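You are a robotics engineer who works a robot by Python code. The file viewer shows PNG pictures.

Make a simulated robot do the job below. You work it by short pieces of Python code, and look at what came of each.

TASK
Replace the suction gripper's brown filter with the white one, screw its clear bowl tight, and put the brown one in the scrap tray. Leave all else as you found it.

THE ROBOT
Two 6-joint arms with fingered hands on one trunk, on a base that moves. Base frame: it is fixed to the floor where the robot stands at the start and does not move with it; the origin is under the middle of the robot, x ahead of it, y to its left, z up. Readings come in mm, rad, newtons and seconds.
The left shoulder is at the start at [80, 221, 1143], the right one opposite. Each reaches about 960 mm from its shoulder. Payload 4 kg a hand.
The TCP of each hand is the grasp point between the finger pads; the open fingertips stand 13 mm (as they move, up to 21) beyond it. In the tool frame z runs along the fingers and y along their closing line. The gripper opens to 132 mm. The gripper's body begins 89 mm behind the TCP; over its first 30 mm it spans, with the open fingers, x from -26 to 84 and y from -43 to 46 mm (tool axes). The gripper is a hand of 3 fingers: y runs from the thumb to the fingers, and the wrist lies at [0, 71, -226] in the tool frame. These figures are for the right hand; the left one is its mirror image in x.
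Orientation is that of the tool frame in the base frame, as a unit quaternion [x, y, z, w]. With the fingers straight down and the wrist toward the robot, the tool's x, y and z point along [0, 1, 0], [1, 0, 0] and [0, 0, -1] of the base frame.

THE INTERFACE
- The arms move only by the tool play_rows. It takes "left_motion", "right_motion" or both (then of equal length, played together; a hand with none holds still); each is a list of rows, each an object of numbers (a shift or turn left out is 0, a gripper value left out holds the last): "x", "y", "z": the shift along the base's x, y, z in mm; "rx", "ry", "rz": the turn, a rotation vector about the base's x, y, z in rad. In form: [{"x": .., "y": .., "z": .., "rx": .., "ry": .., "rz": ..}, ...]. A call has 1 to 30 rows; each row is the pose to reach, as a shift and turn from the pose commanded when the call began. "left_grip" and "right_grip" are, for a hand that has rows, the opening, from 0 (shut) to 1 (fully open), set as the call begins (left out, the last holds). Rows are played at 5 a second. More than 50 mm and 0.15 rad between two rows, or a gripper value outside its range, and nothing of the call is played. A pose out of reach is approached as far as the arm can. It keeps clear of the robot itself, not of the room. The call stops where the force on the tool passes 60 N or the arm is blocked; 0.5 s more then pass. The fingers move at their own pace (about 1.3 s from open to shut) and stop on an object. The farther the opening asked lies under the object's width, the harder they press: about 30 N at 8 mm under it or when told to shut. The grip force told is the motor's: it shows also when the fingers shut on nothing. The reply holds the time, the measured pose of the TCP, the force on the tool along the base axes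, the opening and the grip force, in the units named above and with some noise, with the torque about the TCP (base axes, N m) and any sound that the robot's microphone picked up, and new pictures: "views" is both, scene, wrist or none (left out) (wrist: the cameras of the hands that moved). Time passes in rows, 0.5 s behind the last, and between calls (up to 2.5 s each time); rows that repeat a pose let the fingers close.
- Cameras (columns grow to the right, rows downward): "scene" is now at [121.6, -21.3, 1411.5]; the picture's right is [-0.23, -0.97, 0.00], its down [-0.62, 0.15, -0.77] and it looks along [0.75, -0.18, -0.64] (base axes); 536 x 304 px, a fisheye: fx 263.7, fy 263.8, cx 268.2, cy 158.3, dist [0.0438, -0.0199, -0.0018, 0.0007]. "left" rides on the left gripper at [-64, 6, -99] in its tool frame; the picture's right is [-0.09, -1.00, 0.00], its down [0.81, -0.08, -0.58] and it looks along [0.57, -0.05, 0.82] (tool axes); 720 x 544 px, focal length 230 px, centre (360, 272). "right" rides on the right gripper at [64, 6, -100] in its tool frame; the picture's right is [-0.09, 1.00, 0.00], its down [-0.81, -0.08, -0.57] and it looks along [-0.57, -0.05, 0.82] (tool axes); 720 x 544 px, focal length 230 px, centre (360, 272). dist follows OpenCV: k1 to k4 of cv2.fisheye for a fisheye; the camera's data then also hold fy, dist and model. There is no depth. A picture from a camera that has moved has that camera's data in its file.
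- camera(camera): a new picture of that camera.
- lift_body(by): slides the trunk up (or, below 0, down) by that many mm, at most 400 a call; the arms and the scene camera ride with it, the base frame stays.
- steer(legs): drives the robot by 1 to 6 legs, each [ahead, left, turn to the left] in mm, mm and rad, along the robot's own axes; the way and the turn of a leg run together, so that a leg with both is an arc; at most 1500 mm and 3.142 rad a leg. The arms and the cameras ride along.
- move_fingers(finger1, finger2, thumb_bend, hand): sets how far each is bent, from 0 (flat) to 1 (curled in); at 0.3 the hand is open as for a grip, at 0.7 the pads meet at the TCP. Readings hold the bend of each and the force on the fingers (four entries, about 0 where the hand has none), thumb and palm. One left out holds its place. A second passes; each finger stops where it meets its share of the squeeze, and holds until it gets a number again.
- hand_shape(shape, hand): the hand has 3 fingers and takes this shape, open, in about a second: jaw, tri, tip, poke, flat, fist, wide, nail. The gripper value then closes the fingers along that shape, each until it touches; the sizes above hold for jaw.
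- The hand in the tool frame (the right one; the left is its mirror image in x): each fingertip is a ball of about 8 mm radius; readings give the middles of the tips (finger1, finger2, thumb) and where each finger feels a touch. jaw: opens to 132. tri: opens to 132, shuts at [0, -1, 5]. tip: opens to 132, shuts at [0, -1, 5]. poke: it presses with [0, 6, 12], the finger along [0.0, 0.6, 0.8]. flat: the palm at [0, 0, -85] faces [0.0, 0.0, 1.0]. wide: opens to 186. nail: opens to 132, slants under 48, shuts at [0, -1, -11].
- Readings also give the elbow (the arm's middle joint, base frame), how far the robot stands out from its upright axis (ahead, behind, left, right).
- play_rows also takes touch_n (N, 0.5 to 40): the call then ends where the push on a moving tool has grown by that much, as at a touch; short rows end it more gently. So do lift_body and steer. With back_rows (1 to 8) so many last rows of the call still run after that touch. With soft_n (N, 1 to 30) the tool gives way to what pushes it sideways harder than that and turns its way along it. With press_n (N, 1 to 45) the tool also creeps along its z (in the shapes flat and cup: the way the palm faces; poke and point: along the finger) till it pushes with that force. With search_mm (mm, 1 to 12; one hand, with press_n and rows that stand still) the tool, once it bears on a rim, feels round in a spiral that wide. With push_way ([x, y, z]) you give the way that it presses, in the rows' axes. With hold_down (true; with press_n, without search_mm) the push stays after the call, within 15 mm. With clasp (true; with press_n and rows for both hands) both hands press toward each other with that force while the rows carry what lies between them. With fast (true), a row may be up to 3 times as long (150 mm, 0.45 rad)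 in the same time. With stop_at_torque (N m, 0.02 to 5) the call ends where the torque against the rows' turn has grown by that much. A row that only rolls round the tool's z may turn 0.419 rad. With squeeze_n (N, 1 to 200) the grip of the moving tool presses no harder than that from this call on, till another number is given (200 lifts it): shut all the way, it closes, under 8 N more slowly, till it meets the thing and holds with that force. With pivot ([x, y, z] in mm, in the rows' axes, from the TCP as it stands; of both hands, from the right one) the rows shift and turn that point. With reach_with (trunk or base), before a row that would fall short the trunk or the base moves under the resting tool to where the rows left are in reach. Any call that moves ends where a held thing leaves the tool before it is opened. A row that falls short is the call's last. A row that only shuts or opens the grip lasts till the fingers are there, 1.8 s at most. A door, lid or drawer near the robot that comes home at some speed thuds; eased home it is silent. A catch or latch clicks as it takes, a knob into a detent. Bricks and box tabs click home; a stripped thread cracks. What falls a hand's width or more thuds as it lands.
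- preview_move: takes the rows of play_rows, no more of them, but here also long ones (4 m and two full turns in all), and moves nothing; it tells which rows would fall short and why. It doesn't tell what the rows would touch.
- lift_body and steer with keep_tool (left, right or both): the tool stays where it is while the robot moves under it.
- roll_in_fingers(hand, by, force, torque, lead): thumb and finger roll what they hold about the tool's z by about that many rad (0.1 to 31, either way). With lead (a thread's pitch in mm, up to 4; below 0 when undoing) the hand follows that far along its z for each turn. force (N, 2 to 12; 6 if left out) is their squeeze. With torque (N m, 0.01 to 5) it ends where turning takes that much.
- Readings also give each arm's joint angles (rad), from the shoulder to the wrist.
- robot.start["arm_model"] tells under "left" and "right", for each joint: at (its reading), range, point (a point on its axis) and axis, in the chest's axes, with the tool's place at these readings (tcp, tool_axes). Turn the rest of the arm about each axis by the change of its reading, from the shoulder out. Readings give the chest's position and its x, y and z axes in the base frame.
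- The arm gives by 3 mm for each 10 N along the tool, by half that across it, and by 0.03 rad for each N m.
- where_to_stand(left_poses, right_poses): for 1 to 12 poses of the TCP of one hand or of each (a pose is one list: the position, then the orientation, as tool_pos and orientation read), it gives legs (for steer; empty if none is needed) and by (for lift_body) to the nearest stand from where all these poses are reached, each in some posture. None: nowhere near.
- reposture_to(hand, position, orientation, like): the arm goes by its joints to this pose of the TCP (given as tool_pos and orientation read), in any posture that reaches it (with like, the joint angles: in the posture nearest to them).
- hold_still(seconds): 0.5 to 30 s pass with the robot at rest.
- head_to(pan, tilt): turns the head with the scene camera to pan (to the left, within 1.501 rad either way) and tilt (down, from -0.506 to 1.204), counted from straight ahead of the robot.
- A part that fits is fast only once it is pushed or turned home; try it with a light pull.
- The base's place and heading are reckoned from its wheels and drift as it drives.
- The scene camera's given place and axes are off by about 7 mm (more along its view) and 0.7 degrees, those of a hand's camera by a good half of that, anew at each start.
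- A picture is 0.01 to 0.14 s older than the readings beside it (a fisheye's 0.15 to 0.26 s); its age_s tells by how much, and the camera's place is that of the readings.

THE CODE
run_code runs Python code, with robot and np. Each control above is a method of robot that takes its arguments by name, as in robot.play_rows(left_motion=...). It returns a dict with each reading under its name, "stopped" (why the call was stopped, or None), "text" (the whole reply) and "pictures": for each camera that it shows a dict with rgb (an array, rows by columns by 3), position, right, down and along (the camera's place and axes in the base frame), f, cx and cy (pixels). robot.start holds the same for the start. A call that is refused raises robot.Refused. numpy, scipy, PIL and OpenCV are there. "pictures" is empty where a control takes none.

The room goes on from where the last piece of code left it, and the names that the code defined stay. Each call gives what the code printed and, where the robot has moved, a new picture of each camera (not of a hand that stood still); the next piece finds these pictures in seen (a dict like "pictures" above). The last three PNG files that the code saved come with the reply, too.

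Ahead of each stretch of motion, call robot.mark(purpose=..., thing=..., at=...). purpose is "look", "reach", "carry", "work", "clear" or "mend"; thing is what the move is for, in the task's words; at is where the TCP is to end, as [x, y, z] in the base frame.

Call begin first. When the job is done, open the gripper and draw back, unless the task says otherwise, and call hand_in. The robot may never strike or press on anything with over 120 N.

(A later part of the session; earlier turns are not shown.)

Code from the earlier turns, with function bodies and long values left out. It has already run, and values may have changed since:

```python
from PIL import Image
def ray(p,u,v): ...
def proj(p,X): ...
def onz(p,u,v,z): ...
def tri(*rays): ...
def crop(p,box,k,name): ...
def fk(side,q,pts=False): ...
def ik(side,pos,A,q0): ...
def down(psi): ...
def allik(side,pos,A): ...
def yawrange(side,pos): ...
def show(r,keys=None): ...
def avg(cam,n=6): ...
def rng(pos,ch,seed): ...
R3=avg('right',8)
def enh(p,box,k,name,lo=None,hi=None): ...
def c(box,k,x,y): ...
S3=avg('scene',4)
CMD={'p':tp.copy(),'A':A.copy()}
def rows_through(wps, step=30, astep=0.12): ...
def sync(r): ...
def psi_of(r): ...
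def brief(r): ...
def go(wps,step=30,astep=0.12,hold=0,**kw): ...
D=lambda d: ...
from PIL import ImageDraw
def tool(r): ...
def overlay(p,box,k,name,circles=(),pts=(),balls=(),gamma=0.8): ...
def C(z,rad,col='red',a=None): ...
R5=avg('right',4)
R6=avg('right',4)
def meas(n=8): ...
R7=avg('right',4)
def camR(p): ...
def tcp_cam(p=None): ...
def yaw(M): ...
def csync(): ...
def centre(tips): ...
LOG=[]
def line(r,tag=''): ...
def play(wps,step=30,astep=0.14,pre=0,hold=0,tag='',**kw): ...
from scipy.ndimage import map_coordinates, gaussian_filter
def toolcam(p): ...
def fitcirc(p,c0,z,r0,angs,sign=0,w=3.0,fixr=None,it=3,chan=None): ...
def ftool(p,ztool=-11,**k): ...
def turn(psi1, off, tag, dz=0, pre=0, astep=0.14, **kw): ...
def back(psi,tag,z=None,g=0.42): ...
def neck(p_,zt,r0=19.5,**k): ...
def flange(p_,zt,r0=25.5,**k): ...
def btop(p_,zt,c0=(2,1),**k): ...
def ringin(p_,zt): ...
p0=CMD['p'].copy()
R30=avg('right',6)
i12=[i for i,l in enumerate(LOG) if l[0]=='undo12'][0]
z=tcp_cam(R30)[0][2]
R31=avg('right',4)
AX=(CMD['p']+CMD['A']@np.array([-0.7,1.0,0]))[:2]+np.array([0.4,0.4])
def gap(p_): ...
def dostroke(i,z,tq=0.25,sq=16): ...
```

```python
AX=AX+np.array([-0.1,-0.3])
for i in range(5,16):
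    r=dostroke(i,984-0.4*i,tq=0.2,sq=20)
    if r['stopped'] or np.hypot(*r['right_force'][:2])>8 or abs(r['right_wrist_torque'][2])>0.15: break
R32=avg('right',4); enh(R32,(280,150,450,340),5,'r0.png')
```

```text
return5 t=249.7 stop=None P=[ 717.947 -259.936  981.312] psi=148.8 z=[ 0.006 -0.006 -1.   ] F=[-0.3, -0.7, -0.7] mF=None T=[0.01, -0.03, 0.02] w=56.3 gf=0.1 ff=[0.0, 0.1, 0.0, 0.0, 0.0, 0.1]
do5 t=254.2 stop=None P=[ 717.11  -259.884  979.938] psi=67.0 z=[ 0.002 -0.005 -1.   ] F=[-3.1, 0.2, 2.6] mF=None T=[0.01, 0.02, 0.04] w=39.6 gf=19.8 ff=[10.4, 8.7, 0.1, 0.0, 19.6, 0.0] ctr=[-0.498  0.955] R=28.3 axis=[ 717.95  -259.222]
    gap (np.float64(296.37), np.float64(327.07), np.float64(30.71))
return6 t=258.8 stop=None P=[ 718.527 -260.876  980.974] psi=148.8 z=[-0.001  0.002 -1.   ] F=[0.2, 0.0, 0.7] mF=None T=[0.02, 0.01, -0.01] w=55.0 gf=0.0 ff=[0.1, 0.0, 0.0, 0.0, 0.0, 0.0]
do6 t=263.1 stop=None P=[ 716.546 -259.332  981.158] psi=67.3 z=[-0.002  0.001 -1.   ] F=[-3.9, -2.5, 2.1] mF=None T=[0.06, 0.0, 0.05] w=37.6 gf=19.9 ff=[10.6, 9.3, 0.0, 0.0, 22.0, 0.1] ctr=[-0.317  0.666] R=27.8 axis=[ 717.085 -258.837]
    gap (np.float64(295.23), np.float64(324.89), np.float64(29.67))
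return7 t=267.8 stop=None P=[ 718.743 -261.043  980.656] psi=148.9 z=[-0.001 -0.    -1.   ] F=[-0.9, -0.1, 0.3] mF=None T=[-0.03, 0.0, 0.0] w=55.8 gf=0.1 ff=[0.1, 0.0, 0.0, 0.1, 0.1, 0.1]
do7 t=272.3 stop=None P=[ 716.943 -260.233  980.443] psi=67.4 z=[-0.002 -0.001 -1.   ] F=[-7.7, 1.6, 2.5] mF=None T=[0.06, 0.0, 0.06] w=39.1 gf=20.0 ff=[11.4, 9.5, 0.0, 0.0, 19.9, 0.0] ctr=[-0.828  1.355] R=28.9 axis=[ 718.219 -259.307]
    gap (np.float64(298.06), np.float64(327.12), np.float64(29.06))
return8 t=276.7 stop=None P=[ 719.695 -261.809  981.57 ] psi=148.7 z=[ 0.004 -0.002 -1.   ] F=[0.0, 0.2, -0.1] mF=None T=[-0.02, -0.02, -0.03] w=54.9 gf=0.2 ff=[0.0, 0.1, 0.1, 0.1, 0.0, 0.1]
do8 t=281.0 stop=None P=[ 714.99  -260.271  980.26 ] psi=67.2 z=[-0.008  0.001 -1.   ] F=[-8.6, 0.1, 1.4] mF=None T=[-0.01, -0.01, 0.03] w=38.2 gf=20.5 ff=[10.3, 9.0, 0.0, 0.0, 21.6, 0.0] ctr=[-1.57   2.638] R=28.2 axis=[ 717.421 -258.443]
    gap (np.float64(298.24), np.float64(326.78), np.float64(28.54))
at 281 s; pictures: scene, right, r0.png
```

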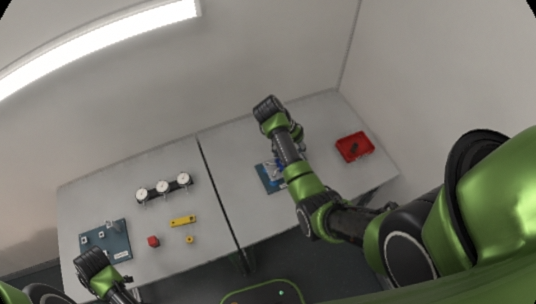

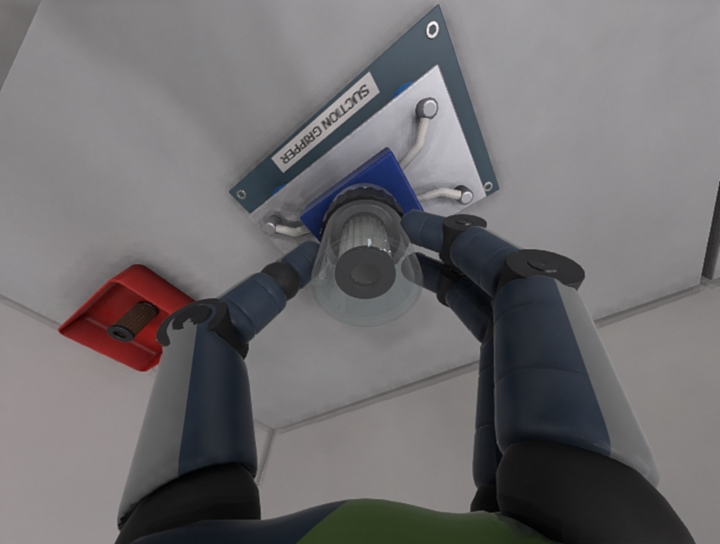

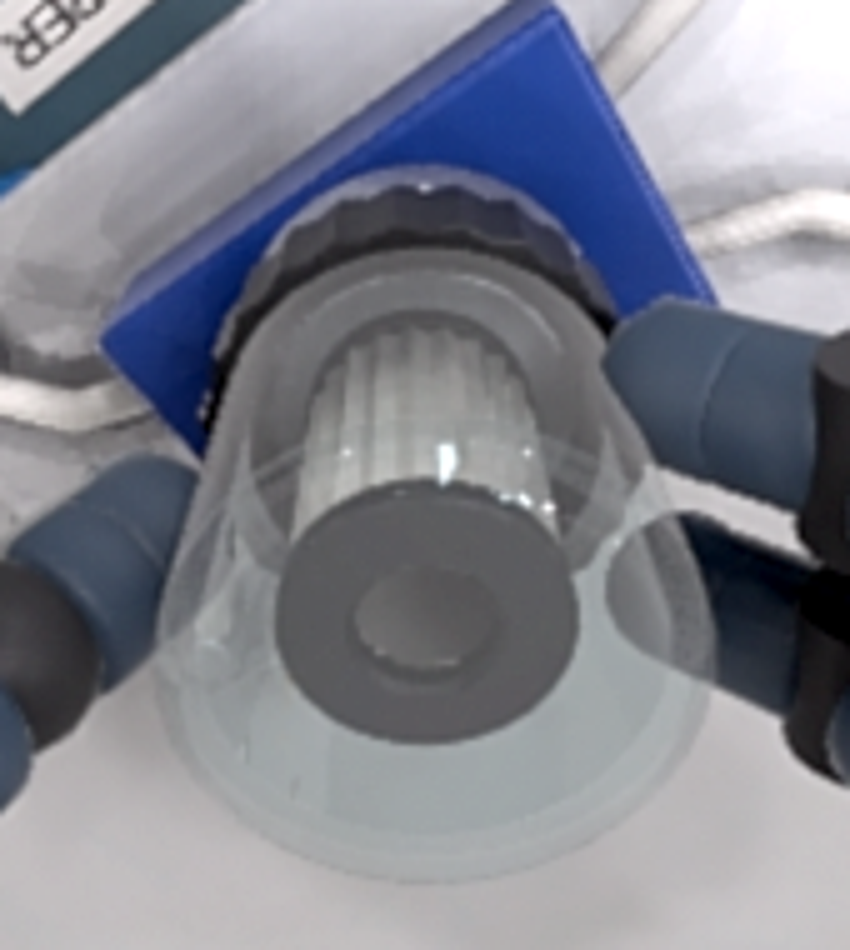

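```python
AX=AX+np.array([-2.2,1.5])
def dostroke(i,z,tq=0.2,sq=20,psi1=67,astep=0.14):
    global AX
    CMD['p'][2]-=1.0
    r=back(149,f'return{i}',z=z)
    p_=LOG[-1][2]; P,M=tcp_cam(p_)
    f=fitcirc(toolcam(p_),(2.5,1.5),P[2]-995.5,13.6,np.arange(110,251,6),sign=1,w=4)
    err=(M@np.r_[f[0]-np.array([2.7,1.5]),0])[:2]; print('    filter in tool',f,'err',err)
    w=[]; n=int(np.ceil(np.radians(149-psi1)/astep))
    for k in range(1,n+1):
        ps=149+(psi1-149)*k/n
        w.append((CMD['p']+np.array([-1.0,0.2,0])*(149-ps)/82,D(ps)))
    r=play(w,astep=0.5,pre=2,tag=f'do{i}',right_grip=0.0,squeeze_n=sq,press_n=3,push_way=[0,0,-1],stop_at_torque=tq)
    if f[2]<0.2: AX=AX+np.clip(0.7*err,-1.5,1.5)
    print('    gap',gap(avg('right',3)))
    return r
for i in range(9,16):
    r=dostroke(i,985-0.4*i)
    if r['stopped'] or np.hypot(*r['right_force'][:2])>8 or abs(r['right_wrist_torque'][2])>0.15: break
R32=avg('right',4); enh(R32,(280,150,450,340),5,'r0.png')
```

```text
return9 t=285.9 stop=None P=[ 718.02  -259.97   982.138] psi=148.8 z=[ 0.002  0.002 -1.   ] F=[0.0, 0.1, -0.1] mF=None T=[-0.01, -0.01, -0.03] w=55.2 gf=0.1 ff=[0.0, 0.0, 0.0, 0.0, 0.0, 0.0]
    filter in tool (array([0.341, 3.243]), np.float64(10.644282161041938), 0.18622386255538004) err [-0.268  2.921]
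do9 t=290.2 stop=None P=[ 715.123 -258.681  980.071] psi=66.9 z=[ 0.003 -0.003 -1.   ] F=[-0.4, -0.5, 3.0] mF=None T=[0.02, -0.02, 0.04] w=38.9 gf=19.2 ff=[10.3, 9.5, 0.0, 0.1, 19.4, 0.0] ctr=[-3.356  1.185] R=28.0 axis=[ 718.692 -258.919]
    gap (np.float64(298.09), np.float64(325.83), np.float64(27.74))
return10 t=294.0 stop=None P=[ 719.657 -259.326  981.167] psi=149.0 z=[-0.    -0.002 -1.   ] F=[0.0, 1.0, 1.0] mF=None T=[0.03, -0.01, 0.01] w=55.2 gf=0.1 ff=[0.1, 0.1, 0.0, 0.0, 0.1, 0.1]
    filter in tool (array([3.375, 2.247]), np.float64(11.237900412277256), 0.17977681828895342) err [-0.988 -0.194]
do10 t=298.5 stop=None P=[ 717.937 -259.217  978.992] psi=66.8 z=[ 0.006 -0.008 -1.   ] F=[4.7, -4.0, 1.1] mF=None T=[-0.01, -0.07, 0.06] w=40.0 gf=19.8 ff=[8.6, 10.4, 0.0, 0.0, 19.8, 0.0] ctr=[1.443 0.445] R=28.0 axis=[ 716.816 -258.279]
    gap (np.float64(296.65), np.float64(323.92), np.float64(27.26))
return11 t=303.0 stop=None P=[ 718.199 -258.29   981.604] psi=149.0 z=[ 0.004 -0.003 -1.   ] F=[0.4, -0.4, 0.4] mF=None T=[-0.02, 0.02, 0.0] w=54.9 gf=0.0 ff=[0.0, 0.0, 0.1, 0.0, 0.1, 0.1]
    filter in tool (array([1.137, 3.039]), np.float64(10.671216717200917), 0.21485432240619495) err [-0.513  2.133]
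do11 t=307.3 stop=None P=[ 717.955 -259.538  979.277] psi=67.2 z=[ 0.005 -0.006 -1.   ] F=[3.0, -5.1, 3.5] mF=None T=[-0.03, 0.06, 0.09] w=39.4 gf=20.0 ff=[9.3, 8.7, 0.0, 0.0, 21.7, 0.0] ctr=[0.904 0.51 ] R=27.7 axis=[ 717.346 -258.745]
    gap (np.float64(297.39), np.float64(323.91), np.float64(26.52))
return12 t=311.9 stop=None P=[ 719.38  -258.068  979.434] psi=149.0 z=[ 0.006 -0.004 -1.   ] F=[0.0, 0.1, 0.5] mF=None T=[0.04, 0.01, 0.0] w=55.4 gf=0.0 ff=[0.0, 0.0, 0.0, 0.0, 0.0, 0.0]
    filter in tool (array([5.208, 1.773]), np.float64(14.04025126808044), 0.0816999370573841) err [-1.526 -2.009]
do12 t=316.2 stop=None P=[ 718.012 -260.013  977.023] psi=66.8 z=[-0.001 -0.003 -1.   ] F=[1.5, -4.7, 2.3] mF=None T=[-0.02, 0.0, 0.07] w=37.8 gf=19.7 ff=[10.1, 9.3, 0.1, 0.0, 21.2, 0.1] ctr=[0.159 0.256] R=28.2 axis=[ 717.961 -259.73 ]
    gap (np.float64(299.09), np.float64(324.91), np.float64(25.82))
return13 t=320.8 stop=None P=[ 717.213 -258.868  981.901] psi=148.9 z=[ 0.002  0.002 -1.   ] F=[0.8, 0.3, -0.2] mF=None T=[0.02, 0.04, -0.01] w=56.0 gf=0.1 ff=[0.1, 0.0, 0.1, 0.0, 0.0, 0.1]
    filter in tool (array([-1.842,  3.591]), np.float64(9.455465394195777), 0.2614360314102049) err [0.552 4.969]
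do13 t=325.2 stop=None P=[ 716.414 -259.427  978.838] psi=67.1 z=[ 0.001  0.001 -1.   ] F=[-0.1, 1.9, 3.6] mF=None T=[0.05, -0.01, 0.12] w=37.7 gf=20.0 ff=[11.3, 10.8, 0.1, 0.0, 19.3, 0.0] ctr=[-1.601  0.306] R=28.2 axis=[ 718.014 -259.763]
    gap (np.float64(300.07), np.float64(324.91), np.float64(24.84))
return14 t=329.4 stop=None P=[ 716.735 -259.73   979.375] psi=149.1 z=[ 0.007 -0.004 -1.   ] F=[-0.2, -0.1, -0.5] mF=None T=[0.01, -0.02, 0.04] w=54.7 gf=0.0 ff=[0.0, 0.1, 0.0, 0.0, 0.1, 0.0]
    filter in tool (array([3.684, 0.892]), np.float64(13.934732426137522), 0.036740808649057044) err [ 0.016 -1.156]
do14 t=332.6 stop=stopped in row 5 (right hand): the torque grew by the amount asked; the commanded pose is now the measured one P=[ 718.779 -259.65   977.294] psi=135.5 z=[ 0.001  0.001 -1.   ] F=[1.5, -0.6, 0.0] mF=None T=[0.01, 0.0, -0.16] w=38.4 gf=20.2 ff=[8.8, 10.3, 0.0, 0.0, 19.5, 0.0] ctr=[0.318 1.054] R=28.0 axis=[ 717.809 -259.134] | stopped in row 5 (right hand): the torque grew by the amount asked; the commanded pose is now the measured one
    gap (np.float64(300.11), np.float64(325.1), np.float64(24.99))
at 333 s; pictures: scene, right, r0.png
```

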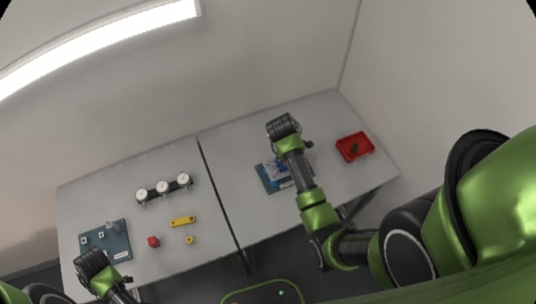

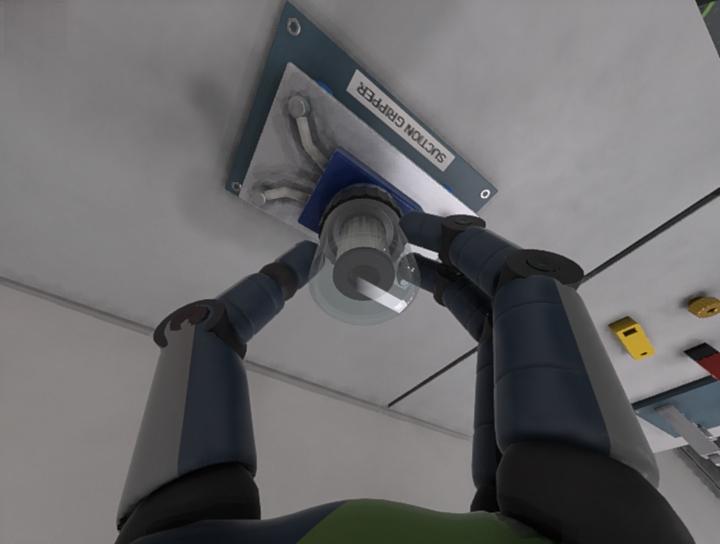

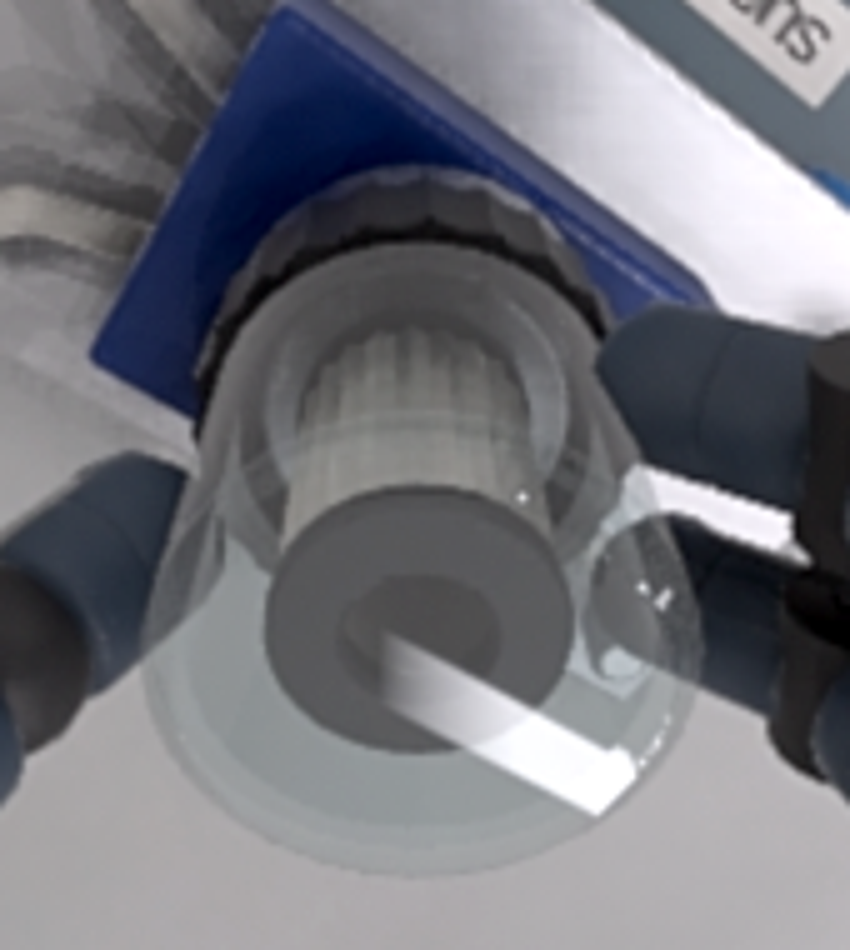

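```python
def knurl(p_,name=None):
    # brightness round the ring's lower edge, by base-frame angle, about the fitted ring axis
    P,M=tcp_cam(p_); tc=toolcam(p_); g=gaussian_filter(p_['rgb'].astype(float).mean(2),0.5)
    a=np.radians(np.arange(-70,70.1,0.5)); out=[]
    for z in np.arange(24,44,0.5):
        X=np.stack([2.3+25.3*np.cos(a),1.5+25.3*np.sin(a),0*a+z],1); uv=proj(tc,X); out.append(map_coordinates(g,[uv[:,1],uv[:,0]],order=3))
    return np.array(out)
r=turn(yaw(CMD['A'])-26,(0.2,0.8),'snug',astep=0.025,stop_at_torque=0.55,right_grip=0.0,squeeze_n=25)
R33=avg('right',6); enh(R33,(280,150,450,340),5,'r0.png')
K=np.vstack([knurl(R32),knurl(R33)]); Image.fromarray(np.clip((K-20)*3,0,255).astype(np.uint8)).resize((281*4,80*8),Image.BICUBIC).save('r1.png')
print(gap(R33))
```

```text
snug t=336.4 stop=stopped in row 13 (right hand): the torque grew by the amount asked; the commanded pose is now the measured one P=[ 716.986 -260.231  977.89 ] psi=121.5 z=[ 0.    -0.001 -1.   ] F=[1.0, -1.2, 0.3] mF=None T=[0.03, 0.0, 0.43] w=38.9 gf=25.0 ff=[15.1, 10.7, 0.0, 0.0, 26.6, 0.0] ctr=[-0.832  1.313] R=28.2 axis=[ 717.011 -258.683] | stopped in row 13 (right hand): the torque grew by the amount asked; the commanded pose is now the measured one
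(np.float64(300.18), np.float64(325.2), np.float64(25.03))
at 336 s; pictures: scene, right, r0.png, r1.png
```

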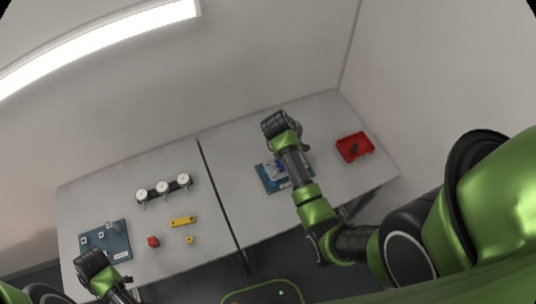

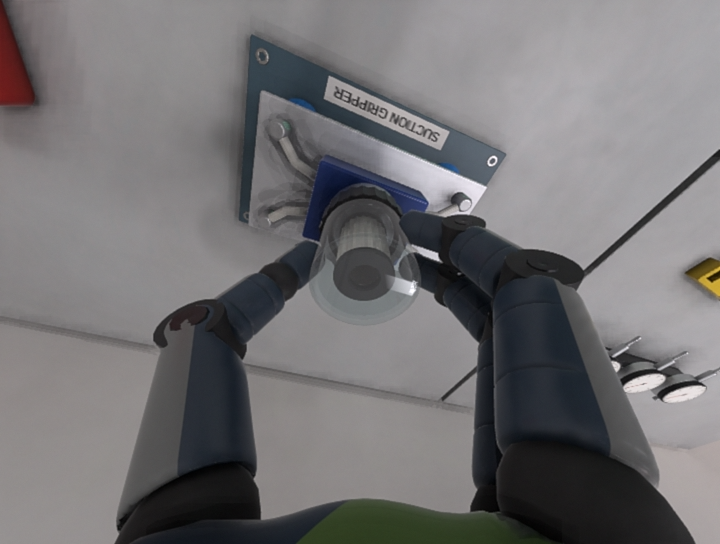

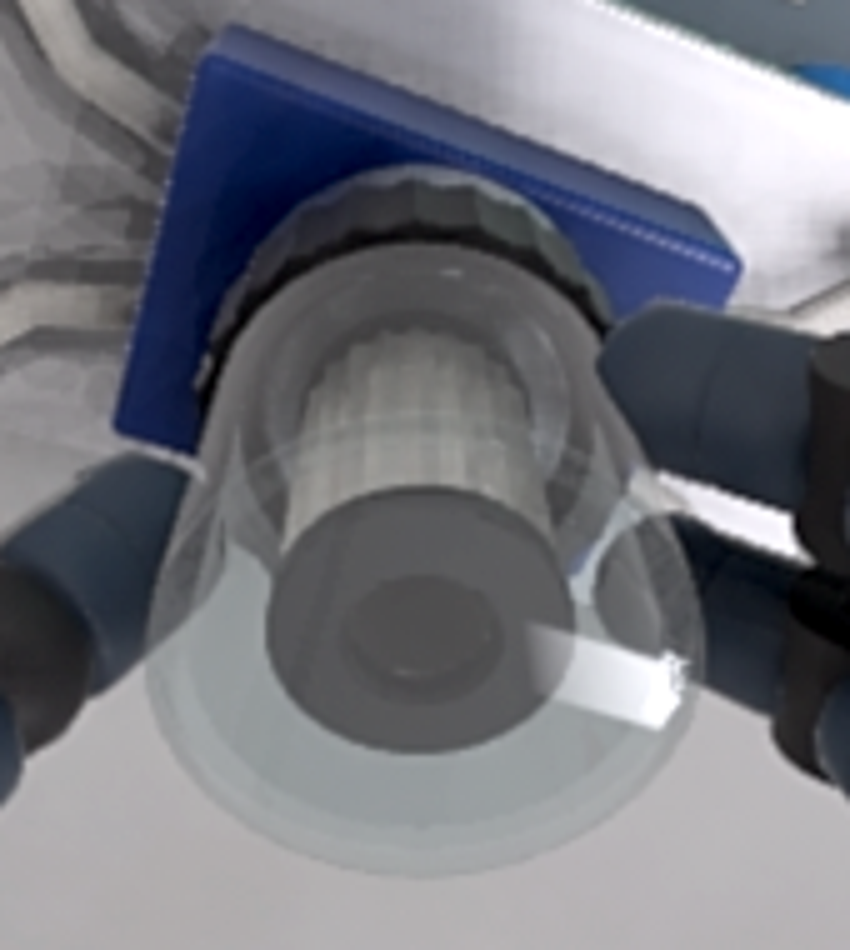

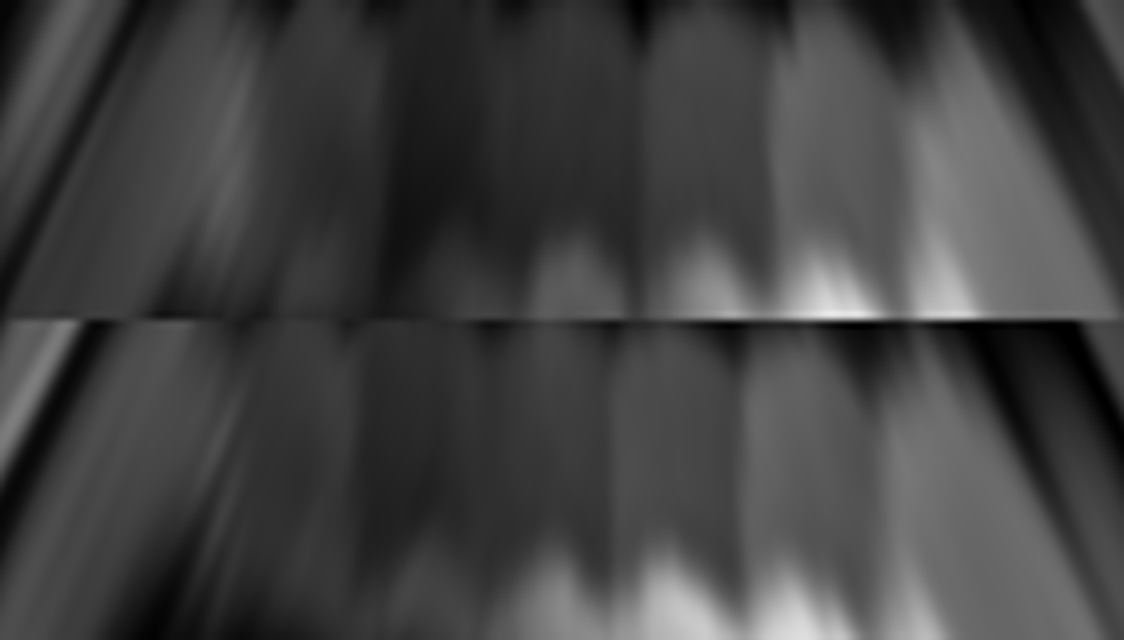

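```python
def knurl2(p_,zt0):
    P,M=tcp_cam(p_); tc=toolcam(p_); g=gaussian_filter(p_['rgb'].astype(float).mean(2),0.5)
    f=btop(p_,zt0,fixr=23.4)[0]
    a=np.radians(np.arange(-60,60.1,0.5)); out=[]
    for z in np.arange(zt0+42,zt0+66,0.5):
        X=np.stack([f[0]+1+25.3*np.cos(a),f[1]+25.3*np.sin(a),0*a+z],1); uv=proj(tc,X); out.append(map_coordinates(g,[uv[:,1],uv[:,0]],order=3))
    o=np.array(out); o=(o-np.percentile(o,2))/(np.percentile(o,95)-np.percentile(o,2))
    return np.clip(o*255,0,255),yaw(M),f
ims=[];
for n,p_,zt in (('R5',R5,-19),('R6',R6,-19),('R7',R7,-19),('R32',R32,-23),('R33',R33,-23)):
    o,ps,f=knurl2(p_,zt); ims.append(o); print(n,ps,f)
im=Image.fromarray(np.vstack(ims).astype(np.uint8)).resize((241*5,240*4),Image.BICUBIC).convert('RGB'); d=ImageDraw.Draw(im)
for a in range(-60,61,10): d.line([(a+60)*10+2,0,(a+60)*10+2,12],fill='red'); d.text(((a+60)*10+4,0),str(a),fill='red')
im.save('r1.png')
```

```text
R5 112.00015716943527 [0.084 2.08 ]
R6 111.99408830964788 [0.571 1.522]
R7 116.47678468555229 [2.333 0.954]
R32 135.5392685045598 [1.956 2.019]
R33 121.5422821708802 [1.918 2.295]
at 336 s; pictures: r1.png
```

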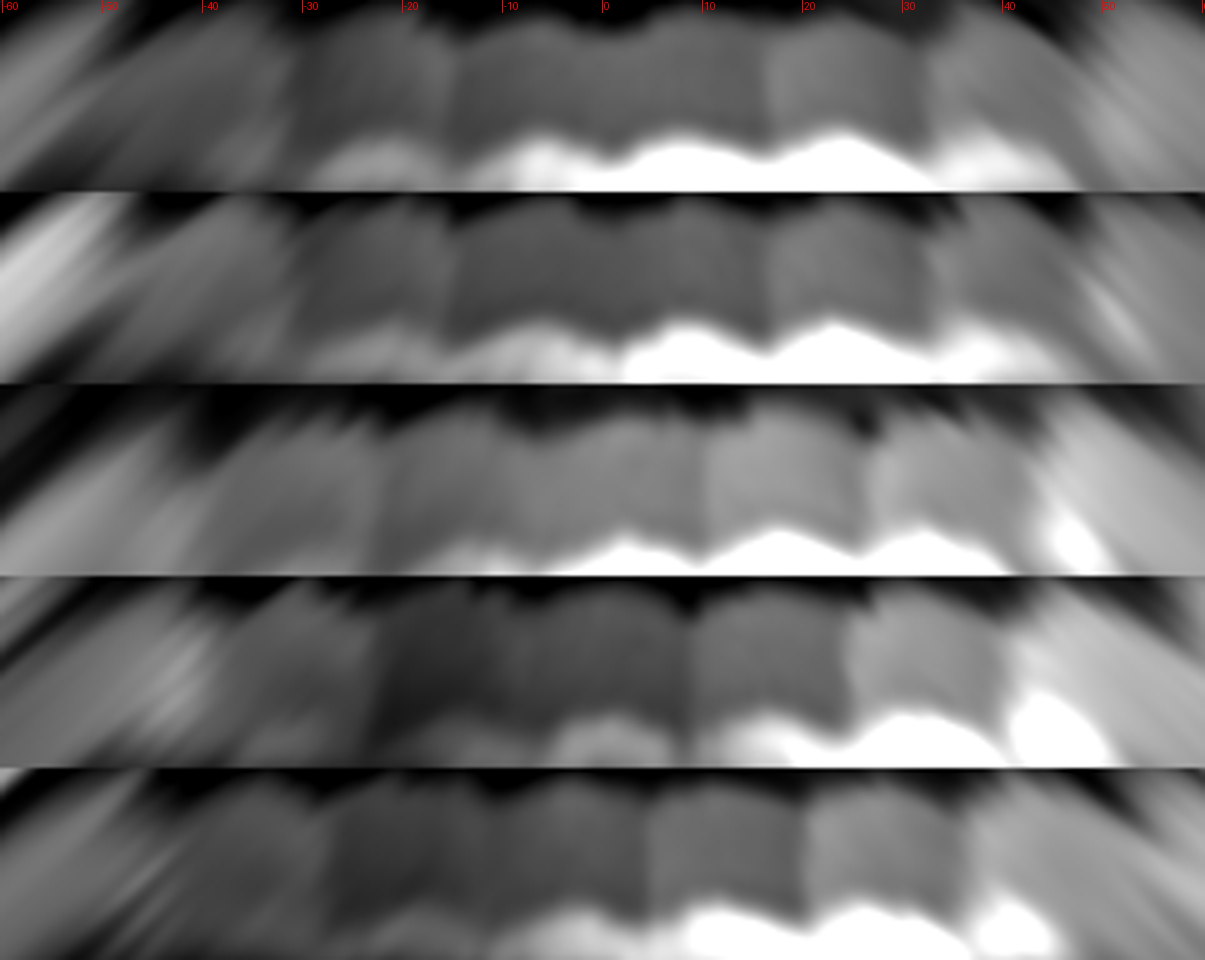

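```python
r=turn(yaw(CMD['A'])-20,(-0.3,0.8),'snug2',astep=0.02,stop_at_torque=0.27,right_grip=0.0,squeeze_n=32)
print(r['text'][-400:])
R34=avg('right',6); enh(R34,(280,150,450,340),5,'r0.png')
ims=[]
for n,p_,zt in (('R6',R6,-19),('R33',R33,-23),('R34',R34,-23)):
    o,ps,f=knurl2(p_,zt); ims.append(o); print(n,ps,f)
im=Image.fromarray(np.vstack(ims).astype(np.uint8)).resize((241*5,144*4),Image.BICUBIC).convert('RGB'); d=ImageDraw.Draw(im)
for a in range(-60,61,10): d.line([(a+60)*10+2,0,(a+60)*10+2,12],fill='red'); d.text(((a+60)*10+4,0),str(a),fill='red')
im.save('r1.png'); print(gap(R34))
```

```text
snug2 t=341.0 stop=stopped in row 12 (right hand): the torque grew by the amount asked; the commanded pose is now the measured one P=[ 713.319 -262.134  977.057] psi=110.2 z=[-0.008 -0.003 -1.   ] F=[-4.2, -1.5, 2.1] mF=None T=[0.01, -0.02, 0.48] w=38.5 gf=30.3 ff=[14.7, 14.7, 0.2, 0.0, 26.6, 0.0] ctr=[-4.009  0.595] R=27.8 axis=[ 716.834 -260.206] | stopped in row 12 (right hand): the torque grew by the amount asked; the commanded pose is now the measured one
, -0.698]
trunk travel left (down, up): [-793.0, 47.0]
robot x, y, heading: [150.1, 5.9, -0.001]
stands out: [602.0, 290.0, 447.0, 328.0]
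chest position: [151.6, -0.4, 1540.5]
chest axes: [[1.0, -0.0019, -0.0011], [0.0019, 1.0, 0.0001], [0.0011, -0.0001, 1.0]]
head pan, tilt: [-0.3, 1.0]
stopped in row 12 (right hand): the torque grew by the amount asked; the commanded pose is now the measured one
R6 111.99408830964788 [0.571 1.522]
R33 121.5422821708802 [1.918 2.295]
R34 110.21383239009494 [ 4.597 -0.207]
(np.float64(294.9), np.float64(331.18), np.float64(36.28))
at 341 s; pictures: scene, right, r0.png, r1.png
```

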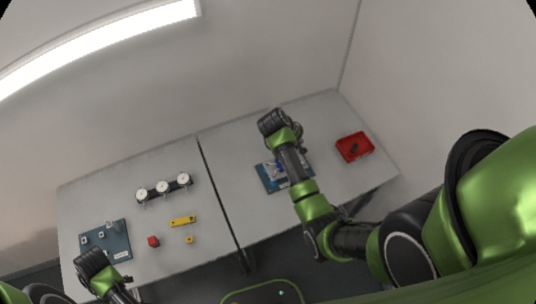

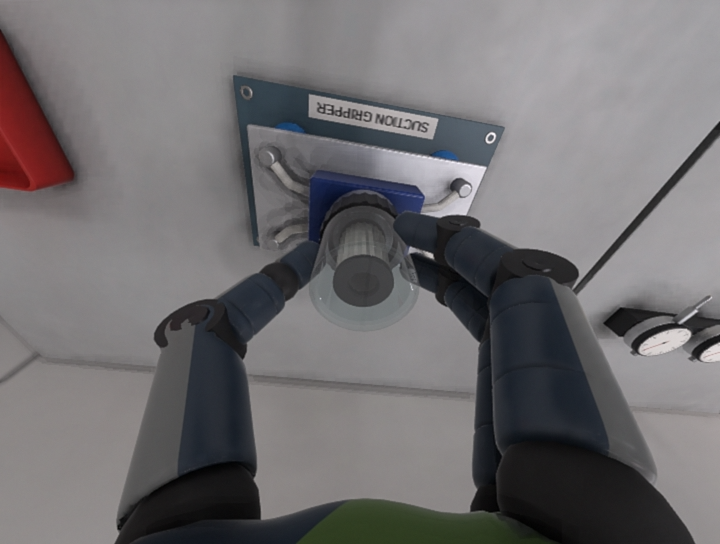

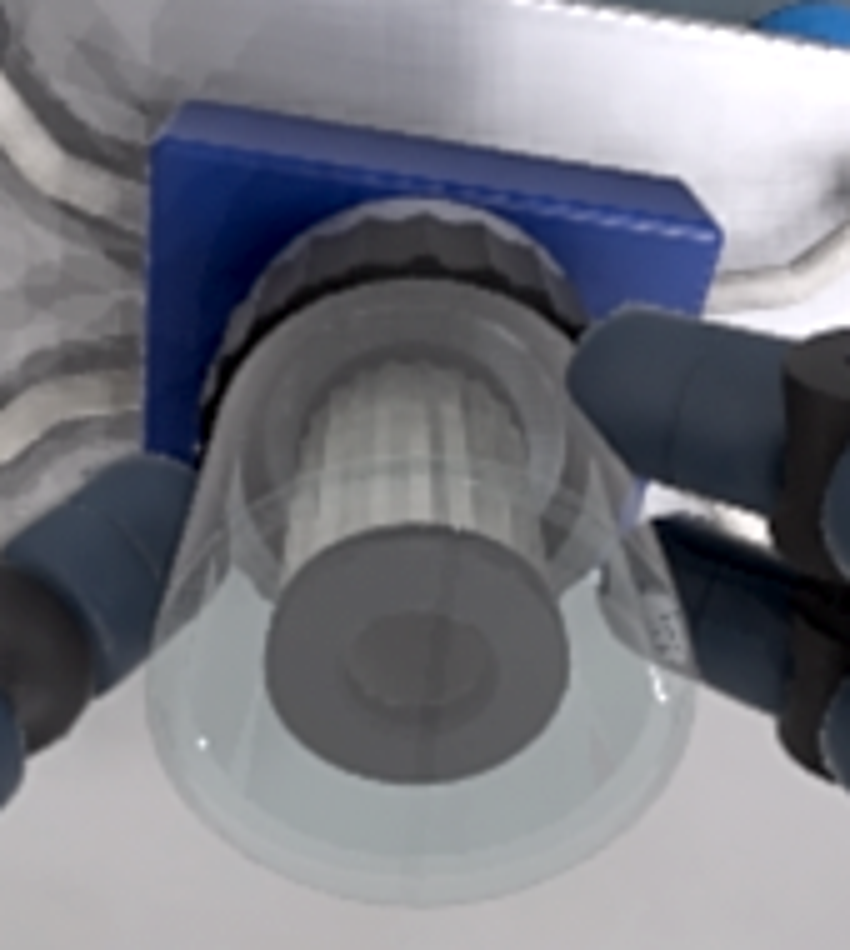

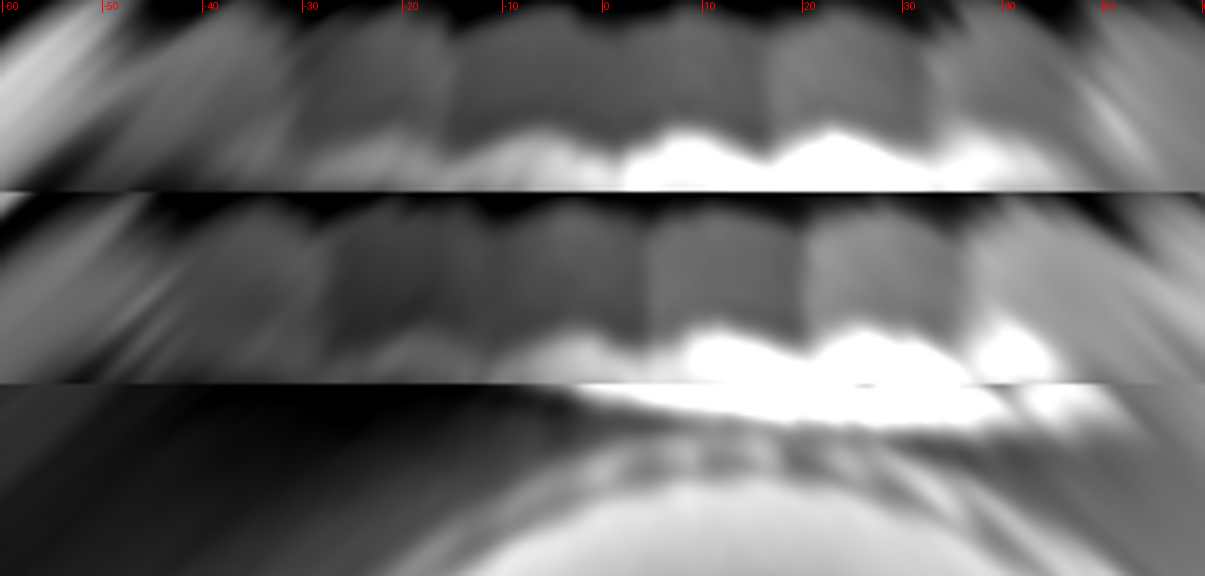

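```python
def knurl3(p_,zt0,c0):
    P,M=tcp_cam(p_); tc=toolcam(p_); g=gaussian_filter(p_['rgb'].astype(float).mean(2),0.5)
    f=btop(p_,zt0,c0=c0,fixr=23.4)
    print(f); f=f[0]
    a=np.radians(np.arange(-60,60.1,0.5)); out=[]
    for z in np.arange(zt0+42,zt0+66,0.5):
        X=np.stack([f[0]+1+25.3*np.cos(a),f[1]+25.3*np.sin(a),0*a+z],1); uv=proj(tc,X); out.append(map_coordinates(g,[uv[:,1],uv[:,0]],order=3))
    o=np.array(out); o=(o-np.percentile(o,2))/(np.percentile(o,95)-np.percentile(o,2))
    return np.clip(o*255,0,255),yaw(M),f
ims=[]
for n,p_,zt,c0 in (('R6',R6,-19,(0.5,1.5)),('R33',R33,-23,(2,2)),('R34',R34,-23,(-1.3,1.8))):
    o,ps,f=knurl3(p_,zt,c0); ims.append(o); print(n,ps,f)
im=Image.fromarray(np.vstack(ims).astype(np.uint8)).resize((241*5,144*4),Image.BICUBIC).convert('RGB'); d=ImageDraw.Draw(im)
for a in range(-60,61,10): d.line([(a+60)*10+2,0,(a+60)*10+2,12],fill='red'); d.text(((a+60)*10+4,0),str(a),fill='red')
im.save('r1.png')
print(LOG[-1][1]['text'])
```

```text
(array([0.567, 1.531]), 23.4, 0.051486984729891105)
R6 111.99408830964788 [0.567 1.531]
(array([1.917, 2.295]), 23.4, 0.05183837131150071)
R33 121.5422821708802 [1.917 2.295]
(array([-2.383,  1.665]), 23.4, 0.11087878639091642)
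R34 110.21383239009494 [-2.383  1.665]
time: 341.0
left_tool_pos: [431.8, 427.5, 998.9]
left_orientation: [0.685, 0.685, 0.248, -0.004]
left_force: [-0.6, -0.4, 0.0]
left_wrist_torque: [-0.01, 0.01, -0.02]
left_grip_width: 131.8
left_grip_force: 0.0
left_shape: jaw
left_bend: [0.3, 0.3, 0.3]
left_finger forces: [0.0, 0.0, 0.1, 0.0, 0.0, 0.1]
left_fingertips: [[-12.4, 75.0, 5.5], [11.3, 74.2, 5.2], [0.1, -74.7, 4.7]]
left_joint angles: [0.578, -0.403, 0.0, 2.197, -0.489, -1.897, -0.588]
left_elbow: [132.2, 158.5, 1182.0]
right_tool_pos: [714.8, -261.7, 977.4]
right_orientation: [-0.176, 0.984, 0.0, -0.004]
right_force: [-4.2, -1.5, 2.1]
right_wrist_torque: [0.01, -0.02, 0.48]
right_grip_width: 38.5
right_grip_force: 30.3
right_shape: tip
right_bend: [0.61, 0.59, 0.58]
right_finger forces: [14.7, 14.7, 0.2, 0.0, 26.6, 0.0]
right_fingertips: [[11.4, 23.7, 4.3], [-12.3, 27.1, 5.4], [-0.1, -26.9, 3.7]]
right_touch: [[10.1, 19.2, 3.7], [-11.4, 22.3, 4.1], [-1.0, -20.7, 3.3]]
right_joint angles: [-0.059, 0.222, 0.0, 1.52, 2.477, 1.522, 1.23]
right_elbow: [349.7, -212.5, 1181.6]
right joints allow a turn about the tool's z of: [0.873, -0.698]
trunk travel left (down, up): [-793.0, 47.0]
robot x, y, heading: [150.1, 5.9, -0.001]
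stands out: [602.0, 290.0, 447.0, 328.0]
chest position: [151.6, -0.4, 1540.5]
chest axes: [[1.0, -0.0019, -0.0011], [0.0019, 1.0, 0.0001], [0.0011, -0.0001, 1.0]]
head pan, tilt: [-0.3, 1.0]
stopped in row 12 (right hand): the torque grew by the amount asked; the commanded pose is now the measured one
at 341 s; pictures: r1.png
```

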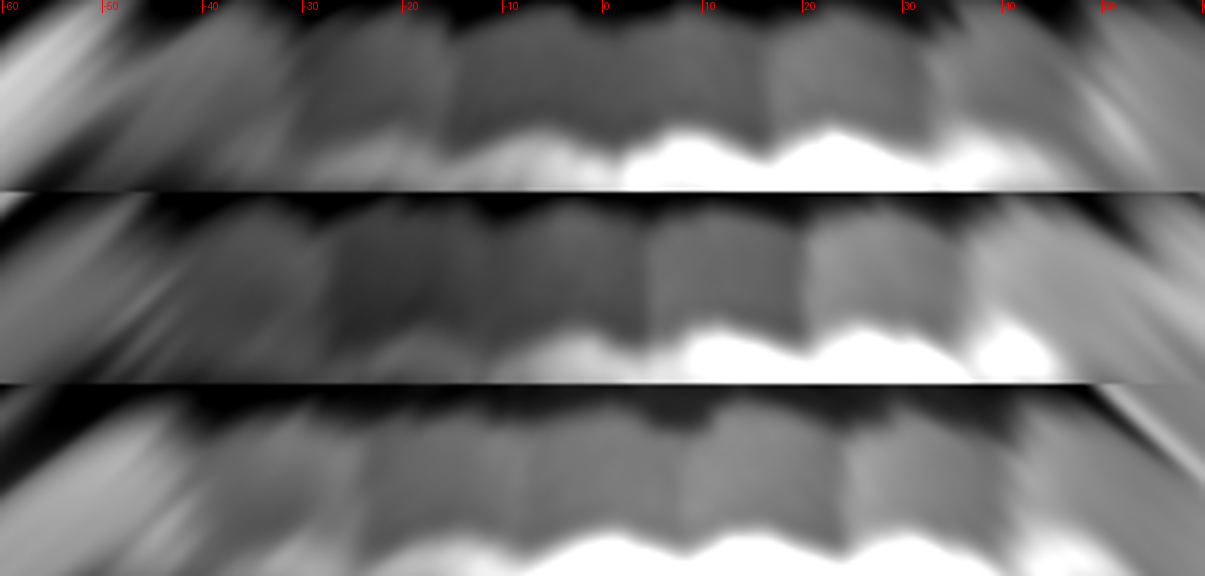

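```python
def phase(p_,ztop):
    P,M=tcp_cam(p_); tc=toolcam(p_); g=gaussian_filter(p_['rgb'].astype(float).mean(2),0.5)
    zt=P[2]-ztop
    best=None
    for c0 in ((-2,1.5),(0,1.5),(2,1.5),(4,1.5)):
        f=btop(p_,zt,c0=c0)
        sc=f[2]+0.15*abs(f[1]-23.4)
        if best is None or sc<best[0]: best=(sc,f)
    f=btop(p_,zt,c0=best[1][0],fixr=23.4)[0]
    a=np.arange(-41,41,0.5); ar=np.radians(a); out=[]
    for z in np.arange(zt+42,zt+66,0.5):
        X=np.stack([f[0]+1+25.3*np.cos(ar),f[1]+25.3*np.sin(ar),0*ar+z],1); uv=proj(tc,X); out.append(map_coordinates(g,[uv[:,1],uv[:,0]],order=3))
    o=np.log(np.array(out)+5)
    pr=o[:14].mean(0)+o[30:].mean(0); pr=pr-np.polyval(np.polyfit(a,pr,3),a)
    zc=np.sum(-pr*np.hanning(len(a))*np.exp(1j*ar*22)); a0=np.degrees(np.angle(zc))/22
    return yaw(M),a0,abs(zc),best[0]
PER=360/22
seq=[('R6',R6,0,0),('R7',R7,110,0)]
for tag,r_,p_ in LOG:
    if tag.startswith('undo'): seq.append((tag,p_,81.5,0))
    if tag=='lift': seq.append((tag,p_,0,76))
    if tag=='seat': seq.append((tag,p_,10.2,0))
    if tag.startswith('do') and tag!='down': seq.append((tag,p_,-81.5 if tag!='do14' else -13,0))
    if tag=='snug': seq.append((tag,p_,-10,0))
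    if tag=='snug2': seq.append((tag,p_,0,0))
tot=0;prev=None
for tag,p_,exp_,dz in seq:
    ps,a0,amp,q_=phase(p_,1000.5+min(6,(tot+exp_)/180)+dz); ph=ps-a0
    if prev is not None:
        d_=ph-prev; d_=exp_+((d_-exp_+PER/2)%PER-PER/2); tot+=d_
    else: d_=0
    prev=ph; print(f'{tag:8s} psi={ps:6.1f} a={a0:5.1f} amp={amp:.1f} q={q_:.2f} step={d_:6.1f} total={tot:7.1f}')
```

```text
R6       psi= 112.0 a=  0.9 amp=4.5 q=0.07 step=   0.0 total=    0.0
R7       psi= 116.5 a= -5.9 amp=7.2 q=0.10 step= 109.6 total=  109.6
undo1    psi= 149.2 a=  7.1 amp=6.3 q=0.09 step=  85.1 total=  194.6
undo2    psi= 149.3 a= -0.0 amp=5.2 q=0.10 step=  89.1 total=  283.7
undo3    psi= 149.2 a= -7.8 amp=4.6 q=0.11 step=  89.5 total=  373.2
undo4    psi= 148.9 a=  2.4 amp=3.6 q=0.10 step=  87.7 total=  460.9
undo5    psi= 149.2 a= -4.2 amp=3.5 q=0.12 step=  88.7 total=  549.6
undo6    psi= 149.0 a=  4.6 amp=2.6 q=0.14 step=  89.2 total=  638.8
undo7    psi= 149.1 a= -3.2 amp=4.8 q=0.16 step=  89.7 total=  728.4
undo8    psi= 149.1 a=  7.7 amp=6.9 q=0.11 step=  87.3 total=  815.8
undo9    psi= 149.1 a=  0.1 amp=6.6 q=0.11 step=  89.4 total=  905.2
undo10   psi= 149.2 a= -7.0 amp=7.2 q=0.09 step=  89.0 total=  994.2
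undo11   psi= 149.2 a=  2.8 amp=2.7 q=0.13 step=  88.4 total= 1082.6
undo12   psi= 149.0 a= -5.7 amp=2.0 q=0.17 step=  73.8 total= 1156.4
lift     psi= 148.9 a=  4.7 amp=0.5 q=0.32 step=   5.8 total= 1162.3
seat     psi= 149.0 a= -0.0 amp=7.5 q=0.09 step=   4.8 total= 1167.0
do1      psi=  68.2 a= -1.0 amp=2.4 q=0.17 step= -79.8 total= 1087.2
do2      psi=  67.0 a=  4.9 amp=6.8 q=0.15 step= -89.0 total=  998.3
do3      psi=  66.9 a= -3.8 amp=9.3 q=0.17 step= -89.5 total=  908.7
do4      psi=  66.9 a=  3.2 amp=6.5 q=0.10 step= -88.8 total=  820.0
do5      psi=  67.0 a= -6.5 amp=10.6 q=0.10 step= -88.4 total=  731.5
do6      psi=  67.3 a=  0.1 amp=8.2 q=0.09 step= -88.1 total=  643.4
do7      psi=  67.4 a= -7.6 amp=4.3 q=0.14 step= -74.0 total=  569.4
do8      psi=  67.2 a= -2.0 amp=6.8 q=0.12 step= -87.6 total=  481.8
do9      psi=  66.9 a=  4.4 amp=5.5 q=0.13 step= -88.5 total=  393.3
do10     psi=  66.8 a= -4.0 amp=4.4 q=0.11 step= -73.6 total=  319.8
do11     psi=  67.2 a=  4.3 amp=3.2 q=0.09 step= -73.4 total=  246.4
do12     psi=  66.8 a= -6.5 amp=4.4 q=0.11 step= -87.7 total=  158.7
do13     psi=  67.1 a= -0.4 amp=5.8 q=0.11 step= -87.6 total=   71.0
do14     psi= 135.5 a= -7.8 amp=4.8 q=0.10 step=  -6.1 total=   65.0
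snug     psi= 121.5 a=  4.2 amp=6.0 q=0.10 step=  -9.6 total=   55.4
snug2    psi= 110.2 a=  8.0 amp=5.4 q=0.14 step=   1.3 total=   56.7
at 341 s; pictures: none, as the robot has not moved
```

```python
robot.mark(purpose='clear',thing='clear bowl',at=[665,-278,1085])
p0=CMD['p'].copy()
r=play([([716,-260.5,1030],None,27),([700,-266,1065],D(116)),([668,-276,1082],D(120))],step=25,pre=2,right_grip=0.7,squeeze_n=200,tag='clear')
R35=avg('right',8); enh(R35,(315,185,400,285),10,'r0.png'); enh(R3,(315,185,400,285),10,'r1.png')
S9=avg('scene',4)
im=Image.new('RGB',(1400,1200))
im.paste(Image.fromarray(S3['rgb']).crop((50,110,400,260)).resize((1400,600),Image.BICUBIC),(0,0))
im.paste(Image.fromarray(S9['rgb']).crop((50,110,400,260)).resize((1400,600),Image.BICUBIC),(0,600)); im.save('s0.png')
```

```text
clear t=344.9 stop=None P=[ 667.967 -276.5   1082.526] psi=118.8 z=[ 0.006  0.004 -1.   ] F=[-0.1, -0.6, -0.1] mF=None T=[0.02, -0.02, 0.0] w=91.1 gf=0.0 ff=[0.0, 0.0, 0.1, 0.0, 0.0, 0.1]
at 345 s; pictures: scene, right, r0.png, r1.png, s0.png
```

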